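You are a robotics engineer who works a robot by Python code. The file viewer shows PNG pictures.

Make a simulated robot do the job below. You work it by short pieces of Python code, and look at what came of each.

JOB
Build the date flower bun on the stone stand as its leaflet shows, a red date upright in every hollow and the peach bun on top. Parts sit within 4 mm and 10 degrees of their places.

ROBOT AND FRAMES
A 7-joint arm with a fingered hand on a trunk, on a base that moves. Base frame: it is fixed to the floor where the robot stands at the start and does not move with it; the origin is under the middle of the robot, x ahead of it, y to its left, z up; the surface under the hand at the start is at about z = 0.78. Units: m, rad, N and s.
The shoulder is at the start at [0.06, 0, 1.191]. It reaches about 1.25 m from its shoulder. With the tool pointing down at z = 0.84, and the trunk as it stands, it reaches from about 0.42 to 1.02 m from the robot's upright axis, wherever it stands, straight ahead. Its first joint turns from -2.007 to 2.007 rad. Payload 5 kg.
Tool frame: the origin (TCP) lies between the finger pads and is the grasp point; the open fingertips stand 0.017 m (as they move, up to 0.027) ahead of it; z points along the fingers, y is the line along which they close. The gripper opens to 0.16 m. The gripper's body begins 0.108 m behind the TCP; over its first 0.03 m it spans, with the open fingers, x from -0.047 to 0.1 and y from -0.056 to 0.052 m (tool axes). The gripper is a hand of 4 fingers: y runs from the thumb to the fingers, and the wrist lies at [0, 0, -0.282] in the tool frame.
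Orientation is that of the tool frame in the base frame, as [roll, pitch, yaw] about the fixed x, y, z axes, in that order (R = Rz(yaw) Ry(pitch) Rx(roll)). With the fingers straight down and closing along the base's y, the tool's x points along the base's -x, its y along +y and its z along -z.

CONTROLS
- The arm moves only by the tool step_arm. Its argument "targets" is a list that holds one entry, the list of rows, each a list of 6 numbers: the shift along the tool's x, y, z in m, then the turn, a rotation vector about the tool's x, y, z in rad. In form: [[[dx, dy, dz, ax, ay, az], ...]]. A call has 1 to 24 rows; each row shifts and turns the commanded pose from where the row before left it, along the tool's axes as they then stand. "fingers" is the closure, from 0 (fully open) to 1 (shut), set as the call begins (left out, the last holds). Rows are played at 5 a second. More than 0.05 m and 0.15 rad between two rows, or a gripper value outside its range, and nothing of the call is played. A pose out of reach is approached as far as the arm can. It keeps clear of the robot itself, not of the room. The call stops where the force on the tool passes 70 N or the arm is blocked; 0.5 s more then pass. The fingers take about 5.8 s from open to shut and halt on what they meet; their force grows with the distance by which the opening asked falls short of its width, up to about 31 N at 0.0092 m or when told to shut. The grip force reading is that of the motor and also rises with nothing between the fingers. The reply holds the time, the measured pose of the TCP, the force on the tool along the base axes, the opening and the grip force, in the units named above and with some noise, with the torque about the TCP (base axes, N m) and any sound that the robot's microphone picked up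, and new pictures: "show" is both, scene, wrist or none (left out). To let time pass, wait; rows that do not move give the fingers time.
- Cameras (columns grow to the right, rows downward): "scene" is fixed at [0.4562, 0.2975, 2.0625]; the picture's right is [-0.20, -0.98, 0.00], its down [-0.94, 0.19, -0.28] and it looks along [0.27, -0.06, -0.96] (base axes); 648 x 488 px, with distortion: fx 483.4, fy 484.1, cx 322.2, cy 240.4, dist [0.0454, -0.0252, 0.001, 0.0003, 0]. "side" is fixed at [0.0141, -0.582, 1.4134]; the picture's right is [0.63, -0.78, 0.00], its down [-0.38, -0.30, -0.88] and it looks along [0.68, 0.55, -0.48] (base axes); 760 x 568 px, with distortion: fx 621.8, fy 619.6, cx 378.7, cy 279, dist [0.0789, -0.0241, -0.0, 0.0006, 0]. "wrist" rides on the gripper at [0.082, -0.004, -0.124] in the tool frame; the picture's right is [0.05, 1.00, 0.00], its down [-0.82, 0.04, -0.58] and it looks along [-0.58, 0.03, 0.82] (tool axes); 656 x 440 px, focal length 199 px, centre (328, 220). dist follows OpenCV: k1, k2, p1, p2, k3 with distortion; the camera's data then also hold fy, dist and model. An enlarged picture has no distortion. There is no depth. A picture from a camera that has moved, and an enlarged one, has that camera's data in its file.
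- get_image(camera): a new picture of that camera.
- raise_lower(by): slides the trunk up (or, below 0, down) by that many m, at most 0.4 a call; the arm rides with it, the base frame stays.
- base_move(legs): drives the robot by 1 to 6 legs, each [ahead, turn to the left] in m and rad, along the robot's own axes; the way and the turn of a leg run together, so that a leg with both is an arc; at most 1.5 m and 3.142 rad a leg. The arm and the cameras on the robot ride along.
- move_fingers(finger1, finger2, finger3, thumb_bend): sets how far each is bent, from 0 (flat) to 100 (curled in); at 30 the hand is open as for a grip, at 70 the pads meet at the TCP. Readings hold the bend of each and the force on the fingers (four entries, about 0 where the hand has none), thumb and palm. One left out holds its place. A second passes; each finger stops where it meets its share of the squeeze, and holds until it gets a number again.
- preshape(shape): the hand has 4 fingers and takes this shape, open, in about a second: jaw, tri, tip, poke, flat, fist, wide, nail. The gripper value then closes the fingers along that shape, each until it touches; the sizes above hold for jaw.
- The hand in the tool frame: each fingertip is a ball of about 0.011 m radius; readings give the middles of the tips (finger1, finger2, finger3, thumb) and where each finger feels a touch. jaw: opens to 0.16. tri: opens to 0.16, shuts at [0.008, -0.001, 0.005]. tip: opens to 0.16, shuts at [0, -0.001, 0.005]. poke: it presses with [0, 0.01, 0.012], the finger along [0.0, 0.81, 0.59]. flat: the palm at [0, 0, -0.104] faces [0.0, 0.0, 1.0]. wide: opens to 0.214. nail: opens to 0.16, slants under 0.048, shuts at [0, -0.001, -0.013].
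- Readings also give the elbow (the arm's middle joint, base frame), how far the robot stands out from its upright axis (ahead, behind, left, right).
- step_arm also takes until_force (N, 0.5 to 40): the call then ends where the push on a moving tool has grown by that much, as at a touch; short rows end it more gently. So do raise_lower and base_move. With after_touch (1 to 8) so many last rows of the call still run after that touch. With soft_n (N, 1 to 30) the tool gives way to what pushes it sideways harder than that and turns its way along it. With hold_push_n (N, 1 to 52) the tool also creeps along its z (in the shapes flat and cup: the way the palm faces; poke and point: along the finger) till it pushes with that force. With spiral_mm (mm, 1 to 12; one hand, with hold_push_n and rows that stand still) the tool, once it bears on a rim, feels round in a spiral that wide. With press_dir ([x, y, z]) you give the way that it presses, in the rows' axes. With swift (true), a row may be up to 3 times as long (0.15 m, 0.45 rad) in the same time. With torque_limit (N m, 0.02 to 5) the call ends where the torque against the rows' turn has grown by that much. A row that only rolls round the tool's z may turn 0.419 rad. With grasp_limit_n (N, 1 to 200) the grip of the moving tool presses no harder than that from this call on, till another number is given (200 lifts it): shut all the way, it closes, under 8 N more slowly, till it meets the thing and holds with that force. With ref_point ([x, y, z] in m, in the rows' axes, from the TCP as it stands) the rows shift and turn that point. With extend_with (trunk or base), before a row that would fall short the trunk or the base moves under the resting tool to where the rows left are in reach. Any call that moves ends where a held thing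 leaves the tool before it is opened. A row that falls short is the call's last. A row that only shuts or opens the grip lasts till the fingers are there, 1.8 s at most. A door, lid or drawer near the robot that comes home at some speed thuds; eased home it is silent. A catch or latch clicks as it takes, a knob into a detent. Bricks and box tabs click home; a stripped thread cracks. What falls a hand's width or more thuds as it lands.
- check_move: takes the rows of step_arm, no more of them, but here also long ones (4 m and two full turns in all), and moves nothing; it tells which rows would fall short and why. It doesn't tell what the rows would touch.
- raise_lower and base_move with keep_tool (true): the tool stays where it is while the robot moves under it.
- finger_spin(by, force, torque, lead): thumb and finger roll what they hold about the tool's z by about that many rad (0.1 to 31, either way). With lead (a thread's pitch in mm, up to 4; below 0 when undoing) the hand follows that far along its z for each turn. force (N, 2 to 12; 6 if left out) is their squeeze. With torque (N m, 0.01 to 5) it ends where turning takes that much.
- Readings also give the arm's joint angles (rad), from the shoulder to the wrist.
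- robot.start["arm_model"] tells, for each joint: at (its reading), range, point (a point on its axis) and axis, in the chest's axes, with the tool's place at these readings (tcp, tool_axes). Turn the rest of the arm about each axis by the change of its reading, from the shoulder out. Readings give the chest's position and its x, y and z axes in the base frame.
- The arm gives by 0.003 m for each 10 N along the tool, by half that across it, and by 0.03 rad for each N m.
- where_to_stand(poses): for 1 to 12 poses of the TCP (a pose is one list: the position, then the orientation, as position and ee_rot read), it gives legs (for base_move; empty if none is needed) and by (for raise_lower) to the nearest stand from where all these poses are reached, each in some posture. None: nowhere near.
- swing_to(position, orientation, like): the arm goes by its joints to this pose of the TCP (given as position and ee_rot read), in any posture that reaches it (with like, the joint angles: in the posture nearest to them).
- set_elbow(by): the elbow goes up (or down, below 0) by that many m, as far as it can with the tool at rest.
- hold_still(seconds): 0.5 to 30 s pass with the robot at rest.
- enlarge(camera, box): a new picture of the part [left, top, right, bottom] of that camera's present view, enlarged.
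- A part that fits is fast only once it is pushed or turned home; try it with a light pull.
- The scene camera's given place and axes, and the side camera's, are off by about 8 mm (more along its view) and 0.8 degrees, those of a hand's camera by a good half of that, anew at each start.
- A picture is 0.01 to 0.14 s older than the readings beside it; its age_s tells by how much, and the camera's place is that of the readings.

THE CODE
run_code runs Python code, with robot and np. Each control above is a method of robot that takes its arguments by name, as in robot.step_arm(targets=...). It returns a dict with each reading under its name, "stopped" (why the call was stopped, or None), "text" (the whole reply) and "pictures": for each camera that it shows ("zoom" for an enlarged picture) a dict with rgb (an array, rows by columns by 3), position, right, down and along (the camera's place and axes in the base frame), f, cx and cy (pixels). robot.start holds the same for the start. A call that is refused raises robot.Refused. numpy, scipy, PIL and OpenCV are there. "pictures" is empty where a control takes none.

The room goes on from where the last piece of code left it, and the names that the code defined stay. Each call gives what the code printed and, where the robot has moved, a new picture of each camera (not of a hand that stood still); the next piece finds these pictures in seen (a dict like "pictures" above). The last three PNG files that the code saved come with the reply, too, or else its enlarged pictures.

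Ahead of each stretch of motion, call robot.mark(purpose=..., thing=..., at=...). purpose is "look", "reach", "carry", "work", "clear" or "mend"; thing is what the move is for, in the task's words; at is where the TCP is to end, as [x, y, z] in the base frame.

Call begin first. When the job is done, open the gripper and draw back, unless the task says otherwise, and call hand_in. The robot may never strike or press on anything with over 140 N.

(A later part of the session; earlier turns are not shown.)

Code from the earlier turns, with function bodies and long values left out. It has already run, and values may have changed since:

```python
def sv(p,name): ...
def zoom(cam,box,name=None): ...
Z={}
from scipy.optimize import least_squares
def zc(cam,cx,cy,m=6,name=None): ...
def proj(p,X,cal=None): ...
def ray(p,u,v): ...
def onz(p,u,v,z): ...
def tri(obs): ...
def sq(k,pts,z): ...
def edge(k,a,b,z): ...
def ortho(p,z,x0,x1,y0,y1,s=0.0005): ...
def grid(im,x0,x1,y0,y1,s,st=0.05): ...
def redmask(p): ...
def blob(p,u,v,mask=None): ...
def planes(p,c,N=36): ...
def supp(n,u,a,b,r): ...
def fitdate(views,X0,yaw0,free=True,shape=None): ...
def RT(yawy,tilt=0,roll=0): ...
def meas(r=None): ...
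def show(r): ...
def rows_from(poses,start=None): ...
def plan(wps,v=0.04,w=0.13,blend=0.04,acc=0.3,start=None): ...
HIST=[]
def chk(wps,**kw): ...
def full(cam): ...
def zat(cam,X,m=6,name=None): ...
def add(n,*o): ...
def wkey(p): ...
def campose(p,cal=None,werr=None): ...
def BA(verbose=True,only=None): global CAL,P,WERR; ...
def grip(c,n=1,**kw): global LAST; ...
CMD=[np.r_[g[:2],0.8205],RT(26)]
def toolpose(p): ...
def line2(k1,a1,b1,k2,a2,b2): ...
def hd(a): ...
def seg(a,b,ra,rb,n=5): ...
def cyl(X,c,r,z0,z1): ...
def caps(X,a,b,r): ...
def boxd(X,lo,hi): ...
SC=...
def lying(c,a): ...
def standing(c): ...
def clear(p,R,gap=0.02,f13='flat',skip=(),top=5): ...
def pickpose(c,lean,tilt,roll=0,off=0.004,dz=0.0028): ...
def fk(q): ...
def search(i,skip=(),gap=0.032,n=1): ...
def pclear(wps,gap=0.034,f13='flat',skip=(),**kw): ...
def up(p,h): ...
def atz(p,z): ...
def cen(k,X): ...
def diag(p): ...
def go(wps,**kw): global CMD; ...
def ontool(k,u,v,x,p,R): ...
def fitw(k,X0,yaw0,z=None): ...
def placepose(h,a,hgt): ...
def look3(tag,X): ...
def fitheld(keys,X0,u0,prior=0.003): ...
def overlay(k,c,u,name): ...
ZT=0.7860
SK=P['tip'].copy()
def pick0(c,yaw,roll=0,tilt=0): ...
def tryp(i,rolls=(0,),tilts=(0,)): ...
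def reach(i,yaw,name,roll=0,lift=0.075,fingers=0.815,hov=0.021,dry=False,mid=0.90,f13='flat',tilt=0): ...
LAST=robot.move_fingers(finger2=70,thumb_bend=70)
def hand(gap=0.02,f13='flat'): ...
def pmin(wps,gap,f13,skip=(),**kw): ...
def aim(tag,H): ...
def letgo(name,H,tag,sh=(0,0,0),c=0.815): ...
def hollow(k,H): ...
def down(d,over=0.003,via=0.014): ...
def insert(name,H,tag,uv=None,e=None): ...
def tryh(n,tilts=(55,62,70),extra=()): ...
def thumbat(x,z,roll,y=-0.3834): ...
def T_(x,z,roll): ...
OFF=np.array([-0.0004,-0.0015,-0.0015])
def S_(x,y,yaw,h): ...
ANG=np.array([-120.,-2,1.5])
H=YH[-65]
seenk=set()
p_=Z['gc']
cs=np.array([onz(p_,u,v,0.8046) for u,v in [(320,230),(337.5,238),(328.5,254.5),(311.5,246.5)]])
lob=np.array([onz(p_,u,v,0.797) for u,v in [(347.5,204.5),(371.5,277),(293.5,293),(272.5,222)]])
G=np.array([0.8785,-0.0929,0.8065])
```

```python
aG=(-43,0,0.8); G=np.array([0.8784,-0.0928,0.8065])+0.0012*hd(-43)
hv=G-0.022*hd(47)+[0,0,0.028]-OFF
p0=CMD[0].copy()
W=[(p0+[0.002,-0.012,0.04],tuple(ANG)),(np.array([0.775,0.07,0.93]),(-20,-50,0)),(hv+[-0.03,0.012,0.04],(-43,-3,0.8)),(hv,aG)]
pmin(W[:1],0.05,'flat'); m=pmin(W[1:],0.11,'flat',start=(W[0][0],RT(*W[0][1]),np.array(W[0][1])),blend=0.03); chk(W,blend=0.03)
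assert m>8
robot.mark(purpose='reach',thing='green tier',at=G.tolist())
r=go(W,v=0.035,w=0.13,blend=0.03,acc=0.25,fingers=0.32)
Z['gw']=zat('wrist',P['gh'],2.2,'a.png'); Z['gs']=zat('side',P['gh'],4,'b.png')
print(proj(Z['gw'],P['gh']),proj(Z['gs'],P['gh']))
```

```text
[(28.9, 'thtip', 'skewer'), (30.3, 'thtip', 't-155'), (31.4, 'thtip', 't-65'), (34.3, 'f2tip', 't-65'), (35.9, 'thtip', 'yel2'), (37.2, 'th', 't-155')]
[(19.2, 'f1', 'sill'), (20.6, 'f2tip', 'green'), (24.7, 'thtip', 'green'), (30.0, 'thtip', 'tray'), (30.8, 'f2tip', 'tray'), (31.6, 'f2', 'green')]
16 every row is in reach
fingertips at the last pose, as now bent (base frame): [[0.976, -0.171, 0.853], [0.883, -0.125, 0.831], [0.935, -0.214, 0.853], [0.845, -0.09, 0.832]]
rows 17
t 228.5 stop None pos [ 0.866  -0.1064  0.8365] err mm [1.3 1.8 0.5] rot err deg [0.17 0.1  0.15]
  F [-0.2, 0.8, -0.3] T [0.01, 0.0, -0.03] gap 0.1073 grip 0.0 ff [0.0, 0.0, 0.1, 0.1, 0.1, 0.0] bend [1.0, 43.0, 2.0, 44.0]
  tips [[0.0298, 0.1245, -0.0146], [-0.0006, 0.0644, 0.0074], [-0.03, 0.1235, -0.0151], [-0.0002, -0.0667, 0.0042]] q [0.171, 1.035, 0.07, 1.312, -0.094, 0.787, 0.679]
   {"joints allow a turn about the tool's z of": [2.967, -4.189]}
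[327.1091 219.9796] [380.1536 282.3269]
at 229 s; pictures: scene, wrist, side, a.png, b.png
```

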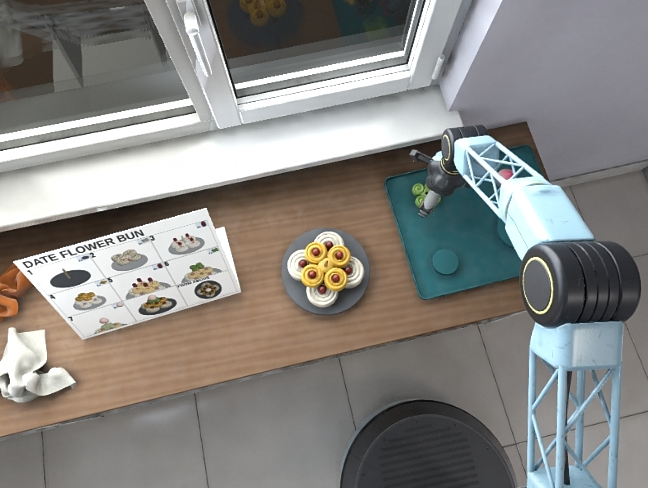

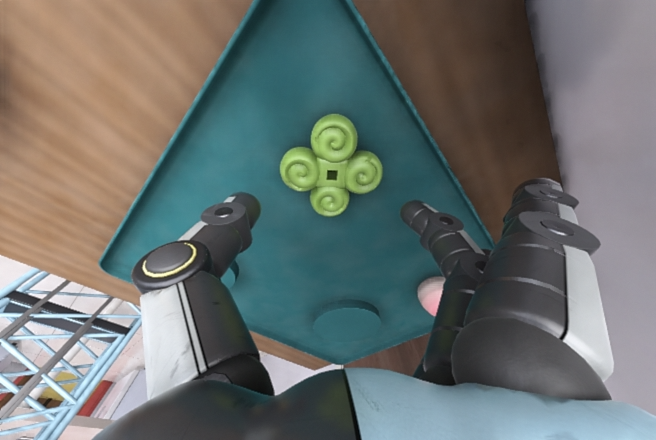

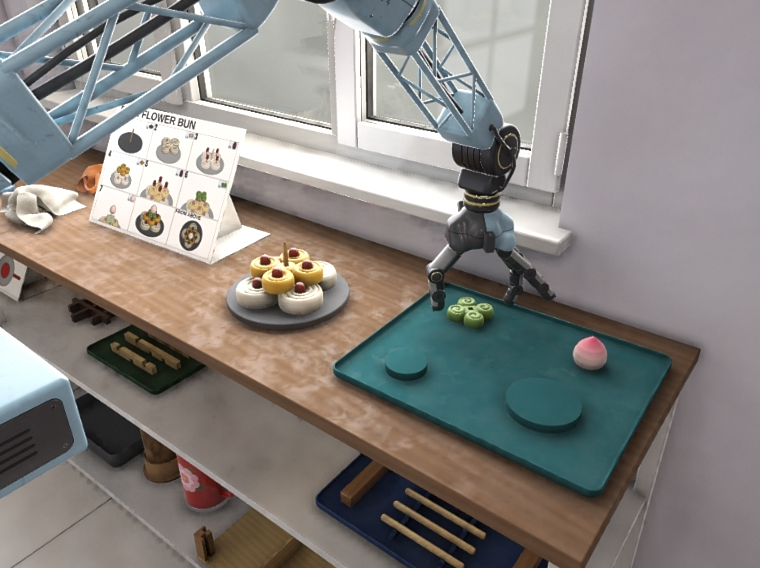

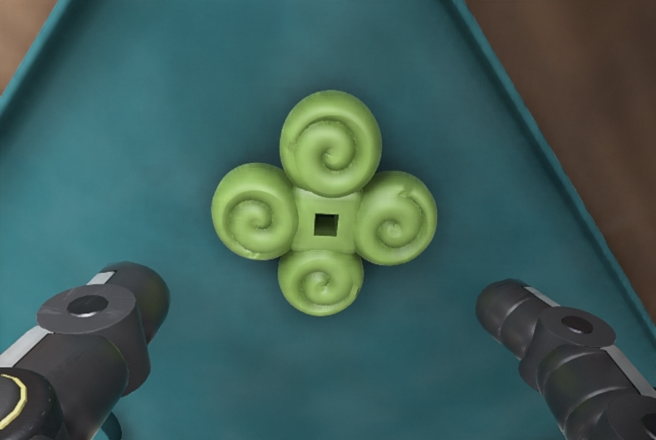

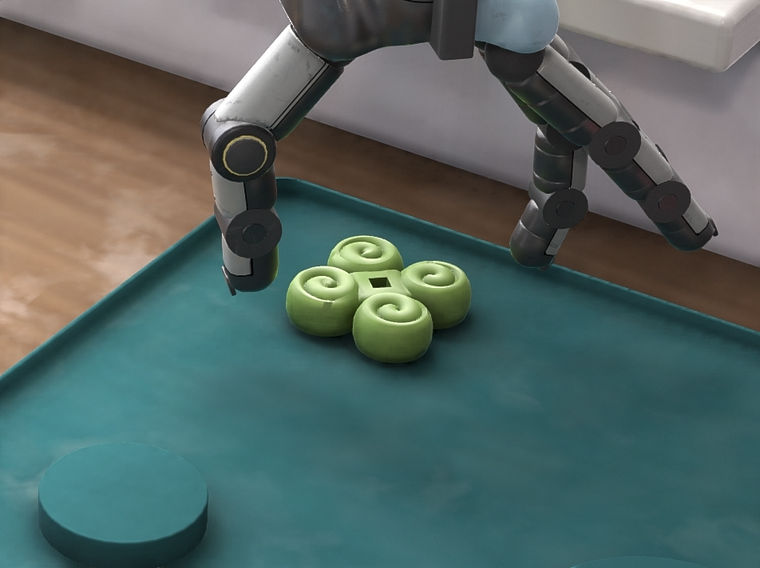

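```python
q_,R_=toolpose(Z['gw']); X=onz(Z['gw'],326,225.3,0.8046); print(X,'tcp',q_,q_-CMD[0],'tool',R_.T@(X-q_))
L=[onz(Z['gw'],u,v,0.798) for u,v in [(254.5,211),(396,217.5),(331,144),(321,279)]]
print(np.degrees(np.arctan2(*(L[1]-L[0])[1::-1])),np.degrees(np.arctan2(*(L[2]-L[3])[1::-1])),'tool yaw',np.degrees(np.arctan2(R_[1,1],R_[0,1])),np.mean(L,0))
ps=[]
for i in range(12):
    w=robot.get_image(camera='wrist'); pw=dict(w['pictures']['wrist']); ps.append(w.get('position'))
print(ps[:3])
```

```text
[ 0.8769 -0.0942  0.8046] tcp [ 0.8644 -0.1072  0.837 ] [-0.0003  0.001   0.001 ] tool [ 0.018  -0.0001  0.0324]
-43.340403360363474 46.60318316114723 tool yaw -42.78892120645873 [ 0.8777 -0.0935  0.798 ]
[None, None, None]
at 229 s; pictures: none, as the robot has not moved
```

```python
g=CMD[0]+[0.013,0.0135,-0.0305]+0.0012*hd(-43)
print(clear(g+[0,0.001,0.001],RT(*aG),0.107,'flat',top=5))
r=go([(g+[-0.004,-0.004,0.014],aG),(g,aG)],v=0.006,blend=0.005,acc=0.7,until_force=3)
if r['position'][2]<0.809:
    grip(0.56,grasp_limit_n=9)
    Z['gw2']=zc('wrist',332,212,2.6,'a.png')
```

```text
[(0.5, 'thtip', 'tray'), (1.3, 'f2tip', 'tray'), (7.5, 'thtip', 'table'), (8.3, 'f2tip', 'green'), (8.3, 'f2tip', 'table')]
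rows 7
t 230.5 stop None pos [ 0.8776 -0.0958  0.8065] err mm [-1.  -0.3  1. ] rot err deg [0.17 0.1  0.15]
  F [0.1, -0.4, 0.1] T [0.05, -0.02, -0.02] gap 0.1073 grip 0.0 ff [0.0, 0.1, 0.0, 0.1, 0.0, 0.1] bend [1.0, 43.0, 2.0, 44.0]
  tips [[0.0298, 0.1245, -0.0146], [-0.0006, 0.0644, 0.0074], [-0.03, 0.1235, -0.0151], [-0.0002, -0.0667, 0.0042]] q [0.15, 1.096, 0.066, 1.257, -0.093, 0.782, 0.693]
   {"joints allow a turn about the tool's z of": [2.793, -4.189]}
t 232.0 stop None pos [ 0.8778 -0.0957  0.8062] err mm [-0.8 -0.2  0.7] rot err deg [0.17 0.1  0.15]
  F [0.9, -0.2, -0.5] T [0.01, -0.01, 0.0] gap 0.081 grip 9.0 ff [0.1, 8.8, 0.1, 0.0, 8.5, 0.0] bend [11.0, 52.0, 12.0, 48.0]
  tips [[0.03, 0.1129, -0.0051], [0.0, 0.0471, 0.0062], [-0.0305, 0.1141, -0.0057], [-0.0004, -0.058, 0.0043]] q [0.152, 1.096, 0.066, 1.255, -0.093, 0.784, 0.691]
   {'mean force': [-0.06, -0.05, 0.08], 'touch': [None, [0.0005, 0.0399, 0.0067], None, [0.0023, -0.0484, 0.0063]], "joints allow a turn about the tool's z of": [2.793, -4.189]}
at 232 s; pictures: scene, wrist, side, a.png
```

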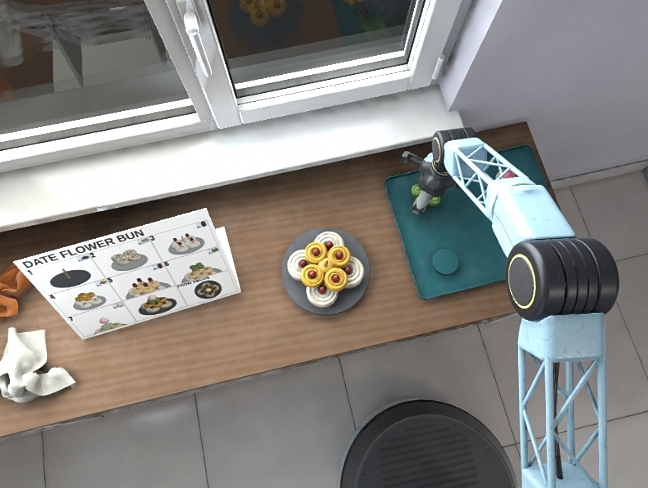

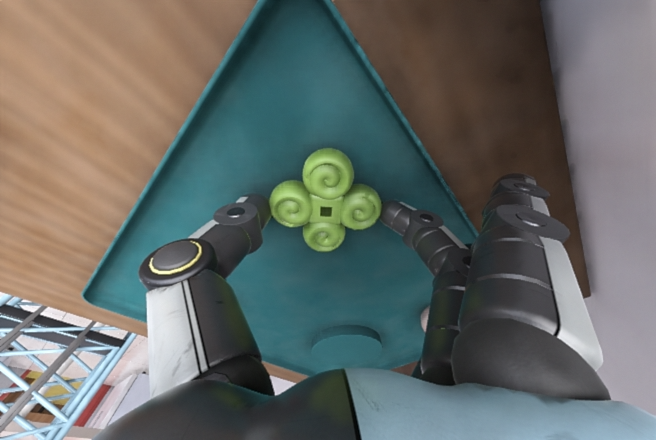

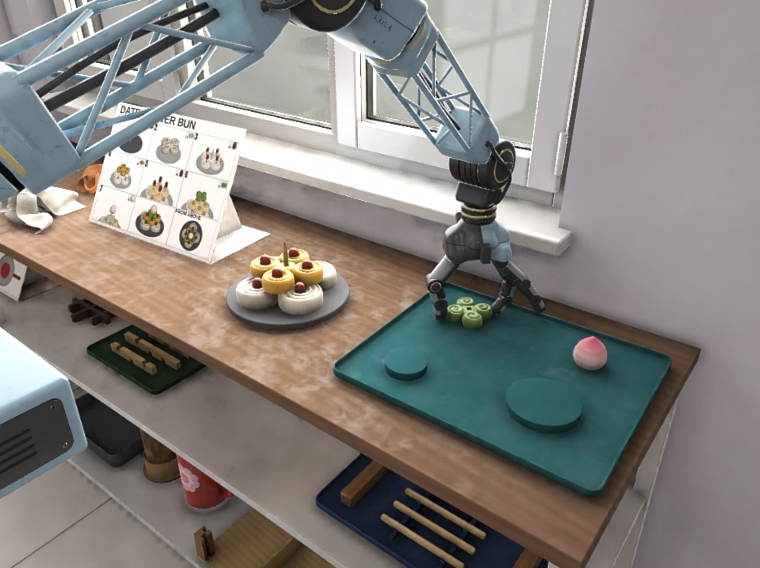

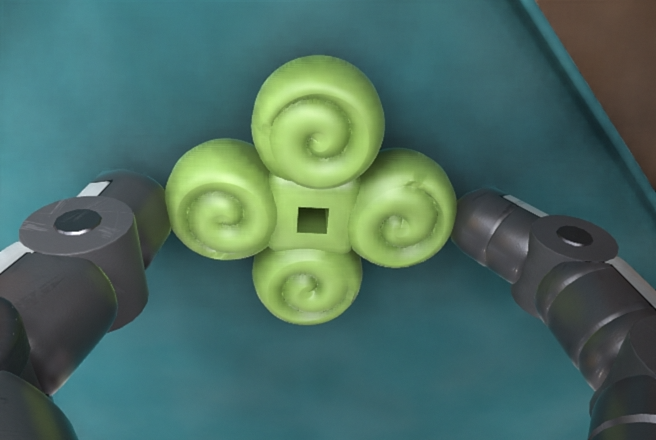

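```python
q_,R_=toolpose(Z['gw2']); X=onz(Z['gw2'],312.5,220.5,0.8046); GT=R_.T@(X-q_); print(X,GT)
L=[onz(Z['gw2'],u,v,0.798) for u,v in [(221,199.5),(404,208),(318,121),(307.5,280)]]
y1=np.degrees(np.arctan2(*(L[1]-L[0])[1::-1]));y2=np.degrees(np.arctan2(*(L[2]-L[3])[1::-1]))-90;yt=np.degrees(np.arctan2(R_[1,1],R_[0,1]));print(y1,y2,yt)
dy=(y1+y2)/2-yt
aP=(-19.5-dy,0,0.8)
O2=np.array([-0.0005,0,0.0008])
tp=np.r_[SK[:2],0.9042+0.0186+0.008]-RT(*aP)@GT-O2
p0=CMD[0].copy()
W=[(p0+[-0.004,-0.002,0.018],aG),(p0+[-0.055,0.015,0.07],aG),(np.array([0.755,0.11,0.955]),(-27,0,0.8)),(up(tp,0.018),aP),(tp,aP)]
m=pmin(W,0.089,'10',skip=('green','tray','table'),blend=0.03); chk(W,blend=0.03); print(tp,aP)
assert m>8 and abs(dy)<3
SC.pop('green')
robot.mark(purpose='carry',thing='green tier',at=(tp-[0,0,0.057]).tolist())
r=go(W,v=0.03,w=0.1,blend=0.03,acc=0.18)
Z['gw3']=zc('wrist',328,218,3,'a.png'); Z['gs3']=zat('side',np.r_[SK[:2],0.91],6,'b.png'); Z['gc3']=zat('scene',np.r_[SK[:2],0.91],6,'c.png')
```

```text
[ 0.8768 -0.0897  0.8046] [ 0.0021 -0.0046  0.001 ]
-43.97340820809094 -43.618362808112664 -42.8422315492798
[(28.7, 'f1', 'sill'), (39.4, 'f1', 'rimB'), (41.8, 'thtip', 'skewer'), (48.4, 'f2tip', 'skewer'), (48.9, 'th', 'skewer'), (49.3, 'f2tip', 't-65')]
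14 every row is in reach
fingertips at the last pose, as now bent (base frame): [[0.84, 0.217, 0.938], [0.768, 0.21, 0.926], [0.821, 0.16, 0.939], [0.669, 0.243, 0.927]]
[0.7236 0.2245 0.9311] (np.float64(-18.546346041177998), 0, 0.8)
rows 20
t 236.5 stop None pos [0.7234 0.2259 0.9305] err mm [-0.2  1.4 -0.6] rot err deg [-0.16 -0.11 -0.18]
  F [0.5, 0.1, 0.1] T [-0.02, -0.01, 0.03] gap 0.094 grip 8.8 ff [0.1, 8.6, 0.0, 0.0, 8.5, 0.1] bend [26.0, 52.0, 27.0, 44.0]
  tips [[0.0298, 0.0964, 0.0039], [0.0, 0.0471, 0.0062], [-0.03, 0.0953, 0.0036], [-0.0004, -0.058, 0.0043]] q [-0.208, 0.735, 0.171, 1.707, -0.195, 0.703, 0.81]
   {'touch': [None, [0.0014, 0.0393, 0.0082], None, [0.0018, -0.048, 0.0041]], "joints allow a turn about the tool's z of": [3.142, -4.538]}
at 237 s; pictures: scene, wrist, side, a.png, b.png, c.png
```

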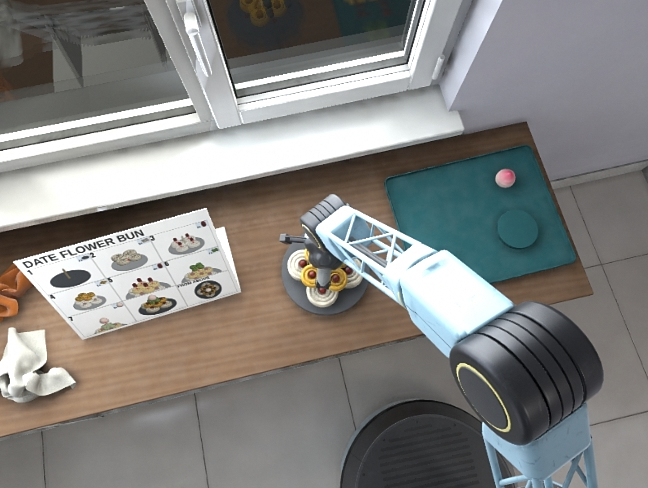

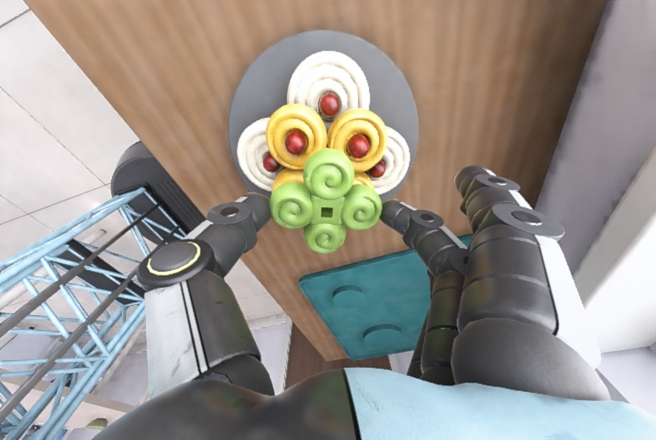

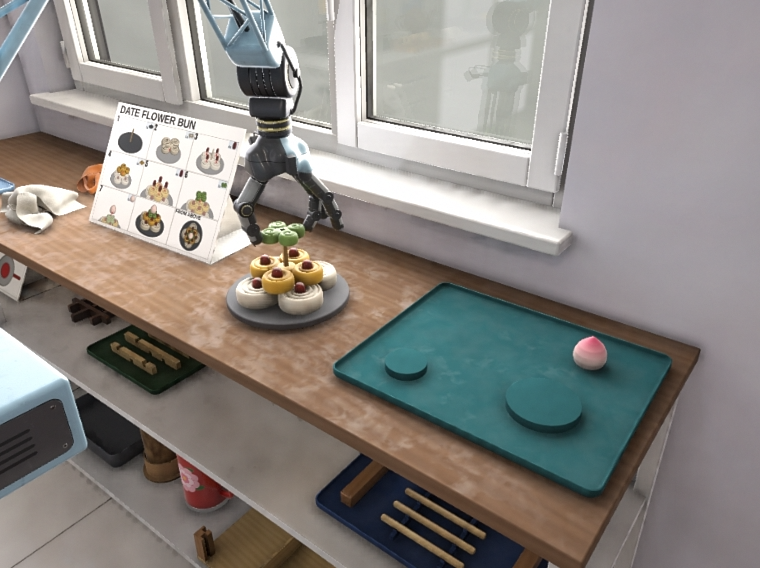

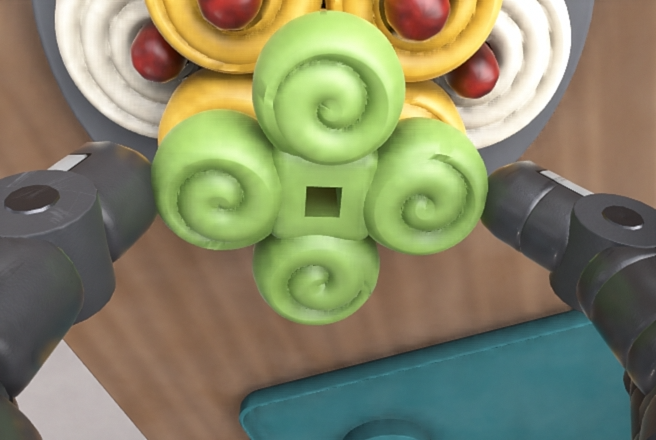

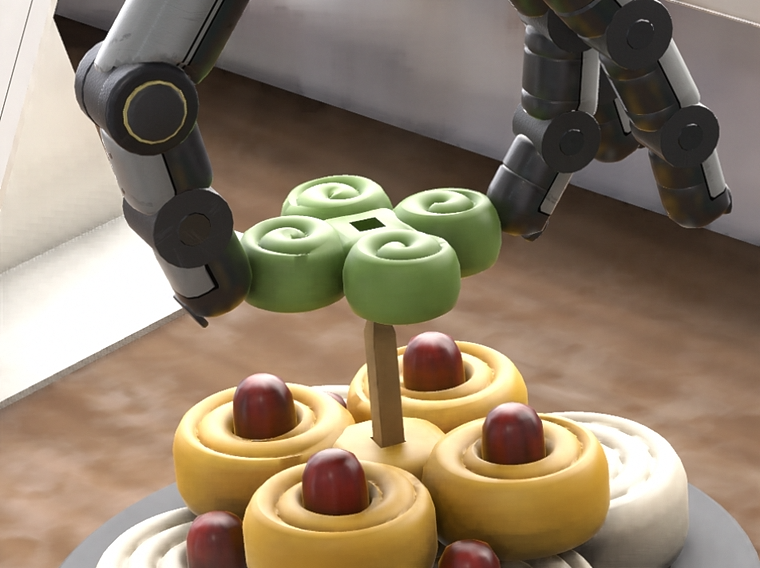

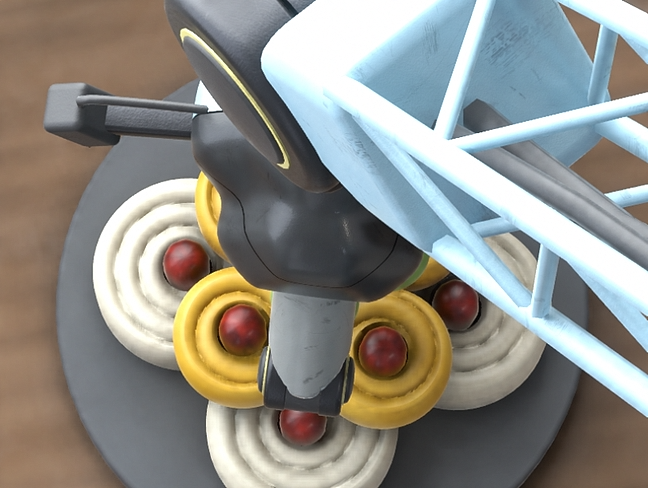

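```python
X=tri([('gw3',323,202),('gs3',367.5,224.5)]); print(X)
X=X[0] if isinstance(X,tuple) else X
print('hole-skewer',X[:2]-SK[:2])
q_,R_=toolpose(Z['gw3']); print(q_+R_@GT, q_-CMD[0])
print('skewer proj',proj(Z['gs3'],np.r_[SK[:2],0.855]),proj(Z['gs3'],np.r_[SK[:2],0.892]),proj(Z['gs3'],np.r_[SK[:2],X[2]]))
L=[onz(Z['gw3'],u,v,X[2]-0.0066) for u,v in [(216,180),(427,186),(329,87),(317,271)]]
print(np.degrees(np.arctan2(*(L[1]-L[0])[1::-1])),np.degrees(np.arctan2(*(L[2]-L[3])[1::-1]))-90)
# lobe-top spirals for tilt
for w_,s_ in [((221,197),(292,235)),((421,208),(446,196)),((330,100),(337,186)),((316,278),(399,246))]:
    tri([('gw3',)+w_,('gs3',)+s_])
Xs=[]
for i in range(4):
    Z['t']=zc('wrist',328,218,3); Xs.append(tri([('t',323,202),('gs3',367.5,224.5)]))
print(np.mean(Xs,0))
```

```text
[0.7187 0.2289 0.9297]
hole-skewer [-0.0007  0.0009]
[0.7184 0.2294 0.9293] [-0.0015  0.0014 -0.0007]
skewer proj [389.039  435.1488] [380.5373 332.313 ] [371.6135 224.3711]
-18.89758452490708 -19.386992480461572
[0.7187 0.2289 0.9297]
at 237 s; pictures: 527_zoom.png, 528_zoom.png, 529_zoom.png
```

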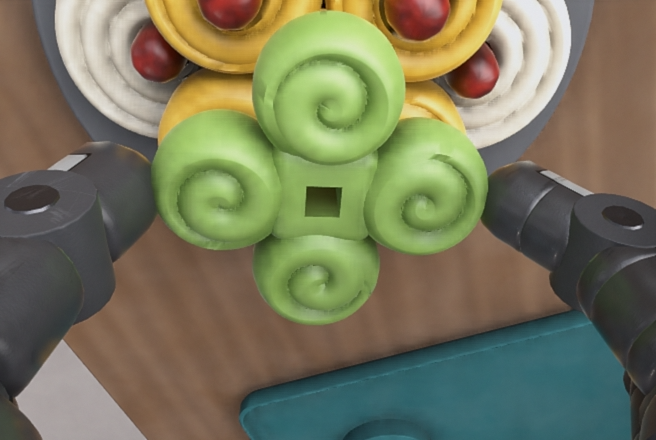

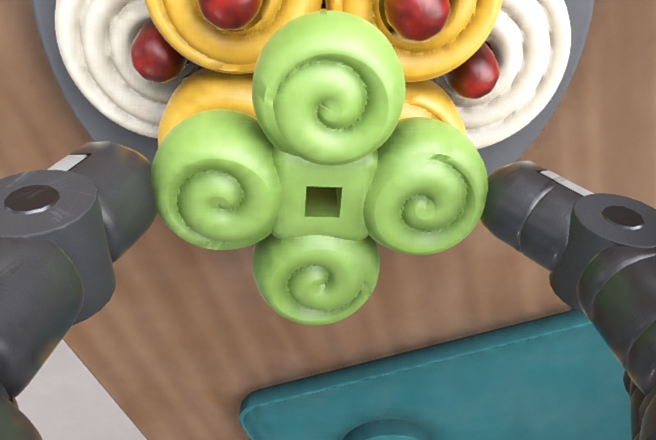

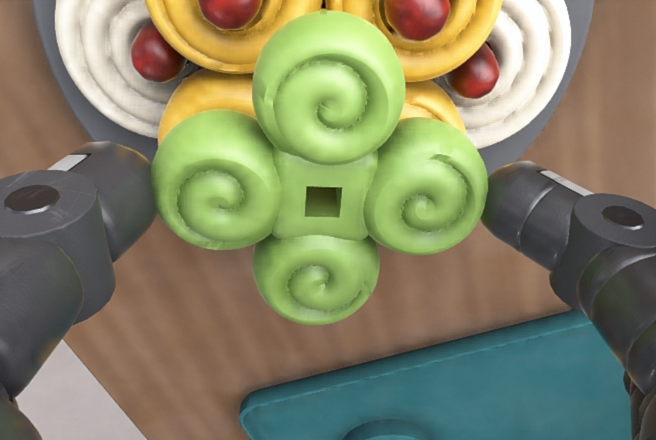

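```python
OFF=np.array([-0.0008,0.0014,-0.0007])
g=CMD[0]+[0.0007,-0.0009,-0.0561]
robot.mark(purpose='carry',thing='green tier',at=g.tolist())
r=go([(atz(g,CMD[0][2]-0.005),aP),(up(g,-0.003),aP)],v=0.008,blend=0.002,acc=0.5,until_force=4)
print('left',CMD[0][2]-g[2])
Z['gw4']=zc('wrist',328,218,2.4,'a.png'); Z['gs4']=zat('side',np.r_[SK[:2],0.87],6,'b.png')
```

```text
time_s: 239.7
position: [0.7254, 0.2246, 0.8764]
ee_rot: [3.121, 0.0, 1.245]
wrist_force: [0.1, -0.3, 0.9]
wrist_torque: [-0.01, -0.07, 0.0]
finger_gap: 0.0932
grip_force: 9.1
shape: tip
bend: [26.0, 52.0, 27.0, 43.0]
finger forces: [0.1, 8.6, 0.0, 0.0, 8.7, 0.0]
fingertips: [[0.0298, 0.0964, 0.0039], [0.0001, 0.0453, 0.0059], [-0.03, 0.0953, 0.0036], [-0.0004, -0.058, 0.0043]]
touch: [-, [0.0012, 0.0385, 0.0059], -, [0.0015, -0.0488, 0.0043]]
joint angles: [-0.222, 0.813, 0.148, 1.702, -0.204, 0.627, 0.817]
elbow: [0.4422, 0.0939, 1.5044]
joints allow a turn about the tool's z of: [3.142, -4.538]
trunk travel left (down, up): [-0.546, 0.444]
robot x, y, heading: [0.0004, -0.0018, -0.003]
stands out: [0.841, 0.31, 0.35, 0.35]
chest position: [-0.0003, -0.0003, 1.1907]
chest axes: [[1.0, 0.0, -0.0001], [0.0, 1.0, -0.0001], [0.0001, 0.0001, 1.0]]
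stopped in row 9: the force on the tool changed by as much as was asked; the commanded pose now lies on the row's line, as far along as the tool got
left 0.0021240197863038324
at 240 s; pictures: scene, wrist, side, a.png, b.png
```

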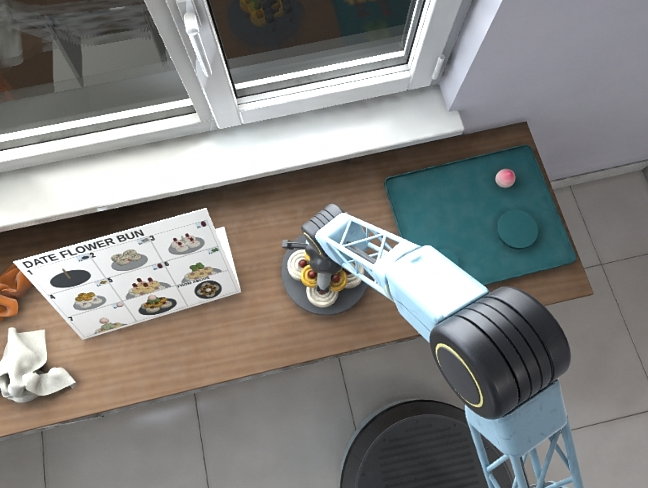

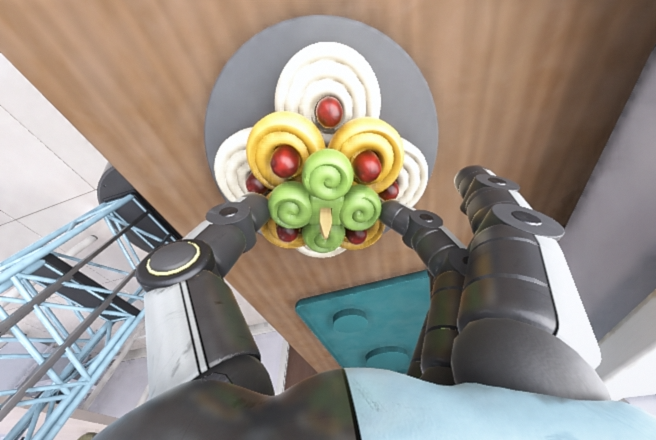

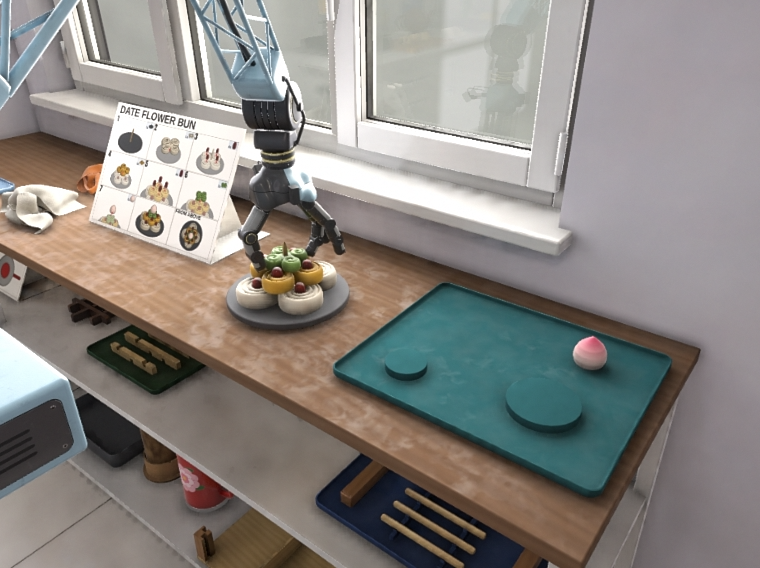

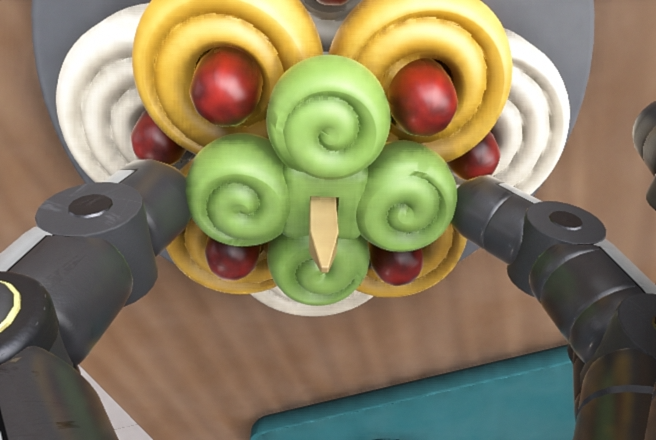

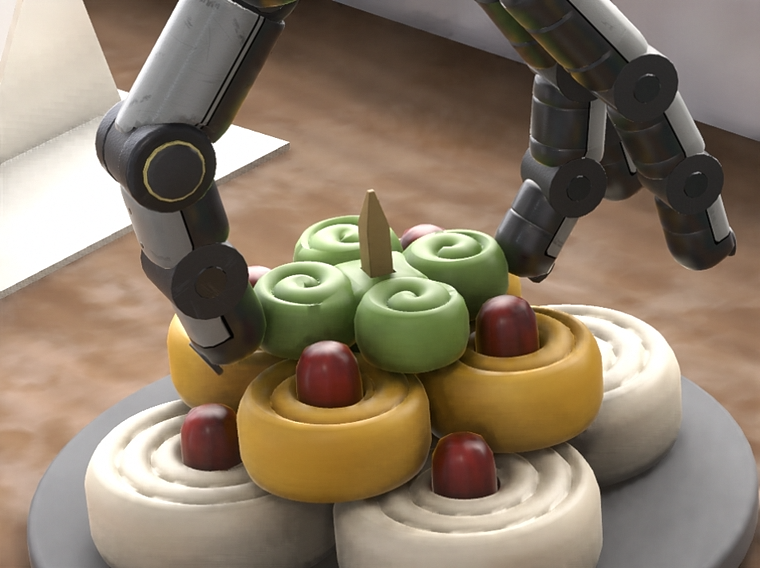

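```python
PC=np.array([0.8797,-0.3195,0.812])
Z['pc']=zat('scene',PC,14,'a.png'); Z['ps']=zat('side',PC,11,'b.png')
Z['lf']=zc('side',150,222,6,'c.png')
print(tri([('gw4',323.5,208),('gs4',378,271)]))
```

```text
[0.7203 0.228  0.8754]
at 240 s; pictures: a.png, b.png, c.png
```

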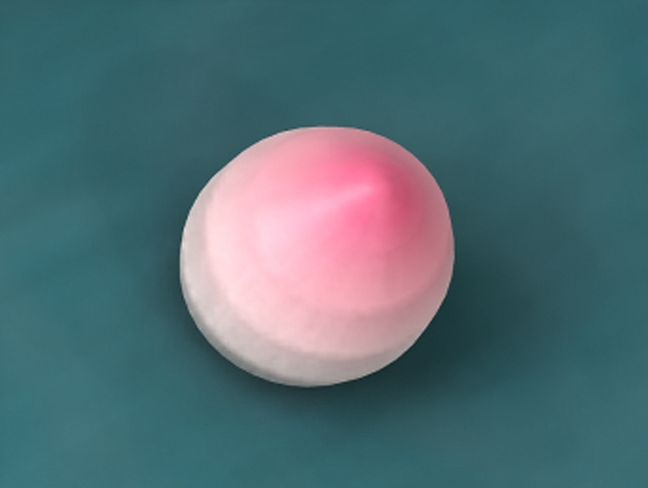

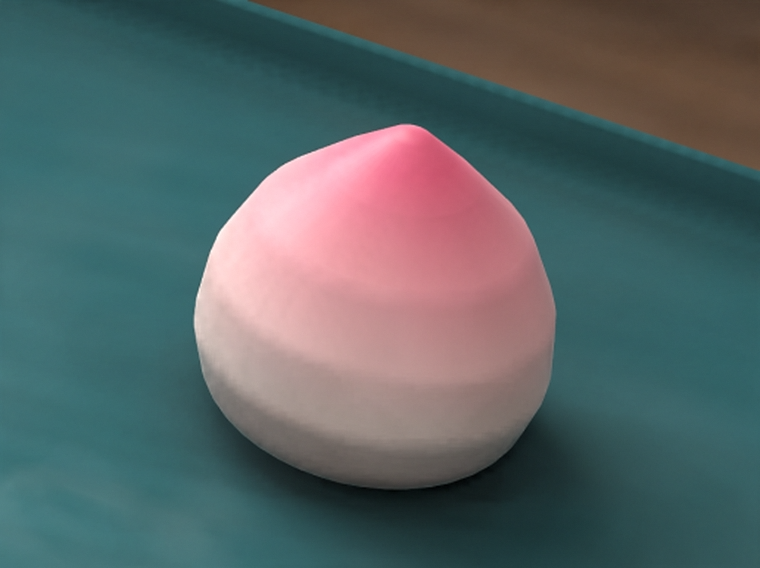

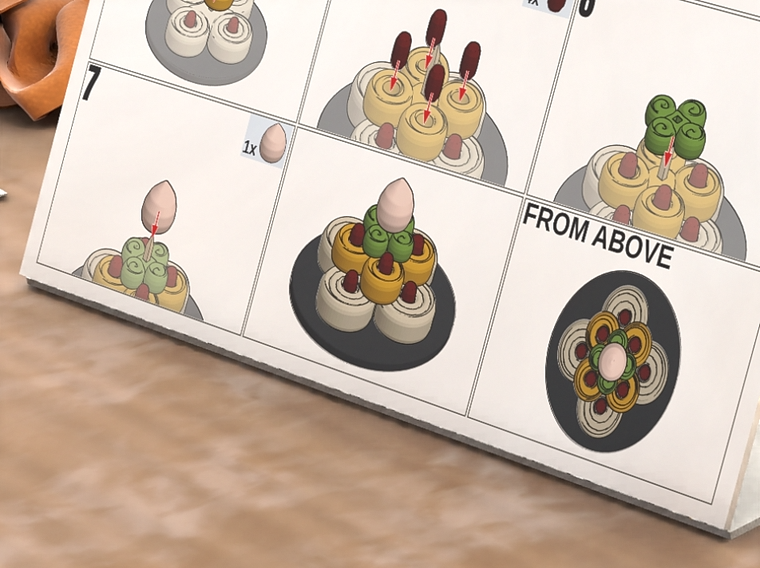

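```python
def pmask(p):
    a=np.asarray(p['rgb']).astype(float); return (a[...,0]>0.85*a[...,1])&(a[...,0]>55)
PLs=[planes(Z[k],blob(Z[k],*proj(Z[k],PC),mask=pmask(Z[k]))) for k in('pc','ps')]
print([len(x) for x in PLs])
def psupp(n,x,sh=True):
    c=x[:2];zs=x[2:8];rs=x[8:14];s=x[14:16] if sh else np.zeros(2)
    h=np.hypot(n[:,0],n[:,1])
    return np.max([n[:,:2]@(c+s*((z-ZT)/0.054)**3)+n[:,2]*z+r*h for z,r in zip(zs,rs)],0)
x0=np.r_[PC[:2],ZT+np.array([0,.009,.02,.034,.045,.054]),[.02,.0255,.0265,.022,.011,.002],0,0]
PL=np.vstack(PLs)
for sh in(False,True):
    s=least_squares(lambda x:np.r_[(psupp(PL[:,:3],x,sh)-PL[:,3])*1000,(x-x0)[2:]*20,(x[2]-ZT)*3000],x0,x_scale=1e-3,loss='soft_l1',f_scale=.3)
    print(np.round(s.x[:2],4),np.round((s.x[2:8]-ZT)*1000,1),np.round(s.x[8:14]*1000,1),np.round(s.x[14:]*1000,1),s.fun.std())
print(tri([('pc',383,180),('ps',408,128)]))
```

```text
[36, 36]
[ 0.8791 -0.32  ] [ 0.   8.1 21.3 35.  44.5 52.6] [17.3 24.5 26.1 21.2 12.4  3.3] [0. 0.] 0.24575894834359996
[ 0.8791 -0.3201] [ 0.   8.1 21.3 35.  44.5 52.4] [17.3 24.5 26.1 21.2 12.3  3.3] [0.4 0.1] 0.24436133970458193
[ 0.8795 -0.3197  0.84  ]
at 240 s; pictures: none, as the robot has not moved
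```

```python
PX=s.x.copy(); PX[14:]=0
aH=(-50,0,1.0); GP=np.array([0.8791,-0.3200,0.8095])+0.0012*hd(aH[0])
hv=GP-0.012*hd(40)+[0,0,0.04]-OFF
p0=CMD[0].copy()
SC['green2']=lambda X:np.min([np.maximum(np.hypot(*(X[:,:2]-SK[:2]-0.026*hd(-19.5+90*k)[:2]).T)-0.0185,X[:,2]-0.877) for k in range(4)],0)
W=[(up(p0,0.075),aP),(np.array([0.80,-0.1,0.95]),(-38,0,1)),(up(hv,0.05),aH),(hv,aH)]
m=pmin(W,0.107,'flat',blend=0.04); chk(W)
assert m>6
robot.mark(purpose='clear',thing='green tier',at=up(p0,0.075).tolist())
grip(0.32)
Z['gw5']=zc('wrist',328,218,2.4,'c.png')
if max(LAST['finger forces'] if 'finger forces' in LAST else LAST['finger_forces'])<0.6:
    robot.mark(purpose='reach',thing='peach bun',at=GP.tolist())
    r=go(W,v=0.04,w=0.13,blend=0.04,acc=0.22)
    Z['pw']=zat('wrist',PC,2.5,'a.png'); Z['bs']=zat('side',np.r_[SK[:2],0.85],6,'b.png')
```

```text
[(20.1, 'thtip', 'green2'), (20.9, 'f2tip', 'green2'), (30.8, 'f2', 'green2'), (33.9, 'th', 'green2'), (36.1, 'thtip', 'peach'), (38.9, 'f2tip', 'peach')]
20 every row is in reach
fingertips at the last pose, as now bent (base frame): [[0.956, -0.385, 0.847], [0.901, -0.366, 0.844], [0.91, -0.422, 0.846], [0.835, -0.286, 0.844]]
t 241.8 stop None pos [0.7254 0.2246 0.8764] err mm [ 1.1  1.  -0.7] rot err deg [-0.1  -0.31 -0.12]
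  F [0.1, 0.1, 0.7] T [-0.03, -0.01, 0.01] gap 0.1114 grip 0.1 ff [0.1, 0.0, 0.0, 0.1, 0.1, 0.1] bend [2.0, 43.0, 2.0, 41.0]
  tips [[0.0297, 0.1242, -0.0149], [0.0, 0.0647, 0.0061], [-0.0305, 0.1229, -0.013], [0.0, -0.0708, 0.0044]] q [-0.222, 0.813, 0.15, 1.702, -0.204, 0.628, 0.815]
   {'mean force': [-0.08, -0.14, 0.05], "joints allow a turn about the tool's z of": [3.142, -4.538]}
rows 21
t 246.5 stop None pos [ 0.8694 -0.332   0.8501] err mm [-2.1 -2.  -0.1] rot err deg [ 0.33  0.13 -0.12]
  F [0.5, -0.3, -0.1] T [0.01, 0.01, -0.01] gap 0.1102 grip 0.1 ff [0.1, 0.0, 0.0, 0.1, 0.0, 0.0] bend [2.0, 43.0, 2.0, 42.0]
  tips [[0.0295, 0.1251, -0.0149], [0.0, 0.0647, 0.0061], [-0.0305, 0.1229, -0.013], [-0.0005, -0.0683, 0.0041]] q [0.41, 1.134, 0.049, 1.052, -0.063, 0.946, 0.522]
   {"joints allow a turn about the tool's z of": [2.793, -4.014]}
at 247 s; pictures: scene, wrist, side, c.png, a.png, b.png
```

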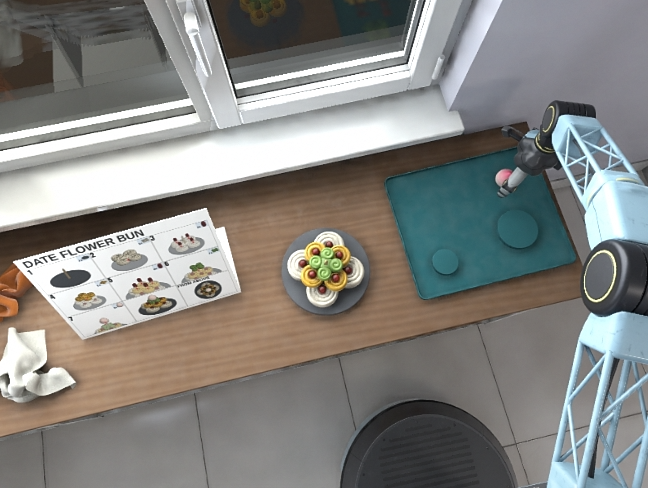

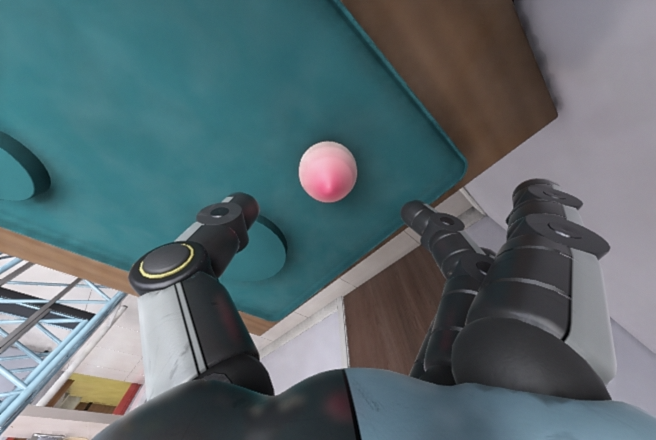

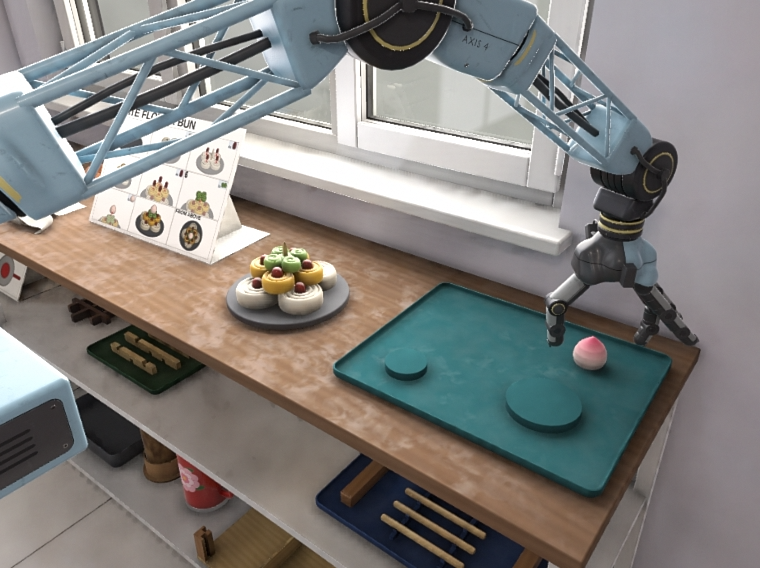

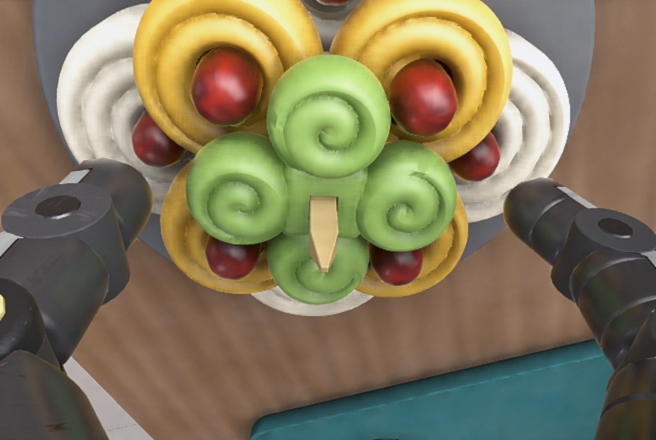

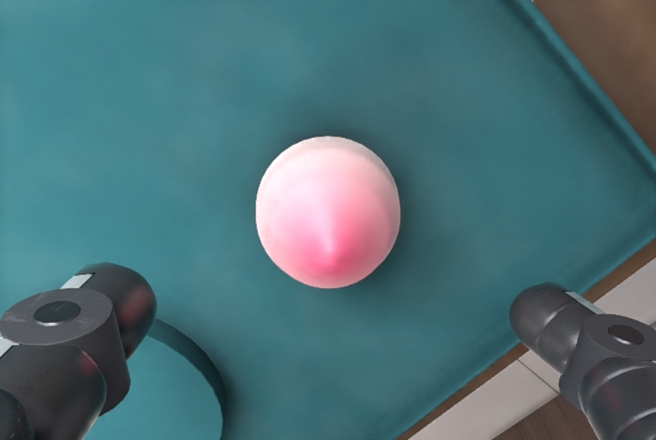

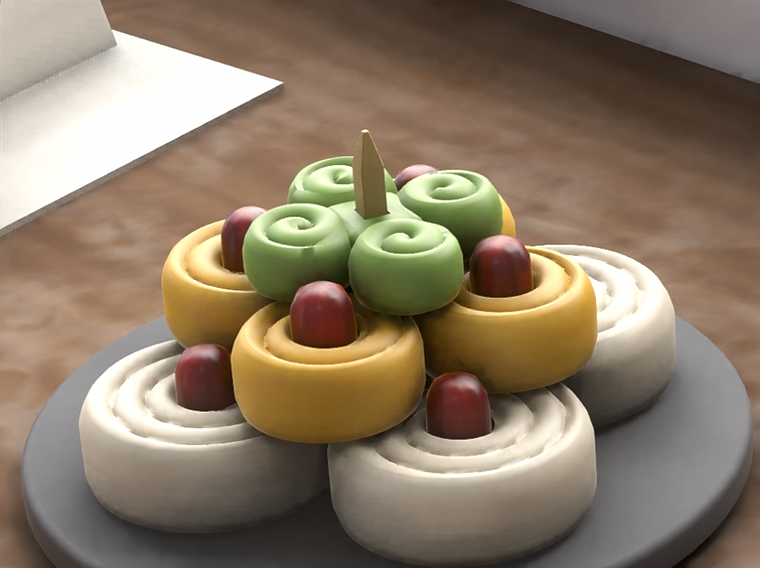

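```python
pw=Z['pw'];PL=planes(pw,blob(pw,*proj(pw,PC),mask=pmask(pw)))
s=least_squares(lambda c:(psupp(PL[:,:3],np.r_[c,PX[2:]])-PL[:,3])*1000,PX[:2],x_scale=1e-3);q_,R_=toolpose(pw)
print(s.x,s.fun.mean(),s.fun.std(),'tcp',q_,q_-CMD[0])
d=s.x-q_[:2]
g=CMD[0]+np.r_[d,0.8095-0.5*(q_[2]+LAST['position'][2])]+0.0018*hd(aH[0])+0.0005*hd(40)
print(g,clear(g+q_-CMD[0],RT(*aH),0.075,'flat',top=5))
assert np.linalg.norm(s.x-PX[:2])<0.004
OFF=np.array([-0.0018,-0.0018,-0.0003])
r=go([(up(g,0.022),aH),(g,aH)],v=0.006,blend=0.006,acc=0.7,until_force=3,fingers=0.54)
if not r['stopped']:
    Z['pw1']=zc('wrist',330,215,3,'b.png')
    grip(0.78,grasp_limit_n=8)
    Z['pw2']=zc('wrist',330,215,3,'a.png'); Z['ps2']=zat('side',PC,6,'c.png')
```

```text
[ 0.8786 -0.3202] -0.5708850291646885 0.2921443117253151 tcp [ 0.8692 -0.3315  0.8515] [-0.0023 -0.0014  0.0013]
[ 0.8825 -0.3198  0.8089] [(4.3, 'thtip', 'tray'), (5.0, 'f2tip', 'tray'), (10.1, 'thtip', 'peach'), (10.7, 'f2tip', 'peach'), (11.3, 'thtip', 'table')]
rows 9
t 248.8 stop None pos [ 0.8825 -0.3198  0.807 ] err mm [ 0.  -0.  -1.9] rot err deg [ 0.26  0.22 -0.12]
  F [-0.9, -1.1, 0.1] T [0.0, -0.01, 0.01] gap 0.0742 grip 0.1 ff [0.1, 0.0, 0.0, 0.0, 0.1, 0.0] bend [1.0, 52.0, 1.0, 51.0]
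  tips [[0.0295, 0.1251, -0.0149], [-0.0007, 0.0471, 0.006], [-0.0304, 0.1257, -0.0152], [0.0002, -0.0501, 0.0035]] q [0.389, 1.211, 0.044, 0.993, -0.061, 0.927, 0.536]
   {"joints allow a turn about the tool's z of": [2.793, -3.84]}
t 250.3 stop None pos [ 0.8826 -0.3197  0.8071] err mm [ 0.1  0.1 -1.8] rot err deg [ 0.33  0.13 -0.12]
  F [-0.7, -0.4, 0.1] T [0.01, 0.02, 0.0] gap 0.0457 grip 7.8 ff [0.1, 6.4, 0.0, 0.0, 6.4, 0.0] bend [13.0, 60.0, 13.0, 58.0]
  tips [[0.0297, 0.1121, -0.006], [-0.0002, 0.032, 0.0058], [-0.0297, 0.112, -0.0043], [-0.0004, -0.0345, 0.0035]] q [0.389, 1.211, 0.044, 0.995, -0.061, 0.927, 0.536]
   {'mean force': [-0.09, 0.23, 0.07], 'touch': [None, [0.001, 0.0243, 0.0047], None, [-0.0017, -0.0249, 0.003]], "joints allow a turn about the tool's z of": [2.793, -3.84]}
at 250 s; pictures: scene, wrist, side, b.png, a.png, c.png
```

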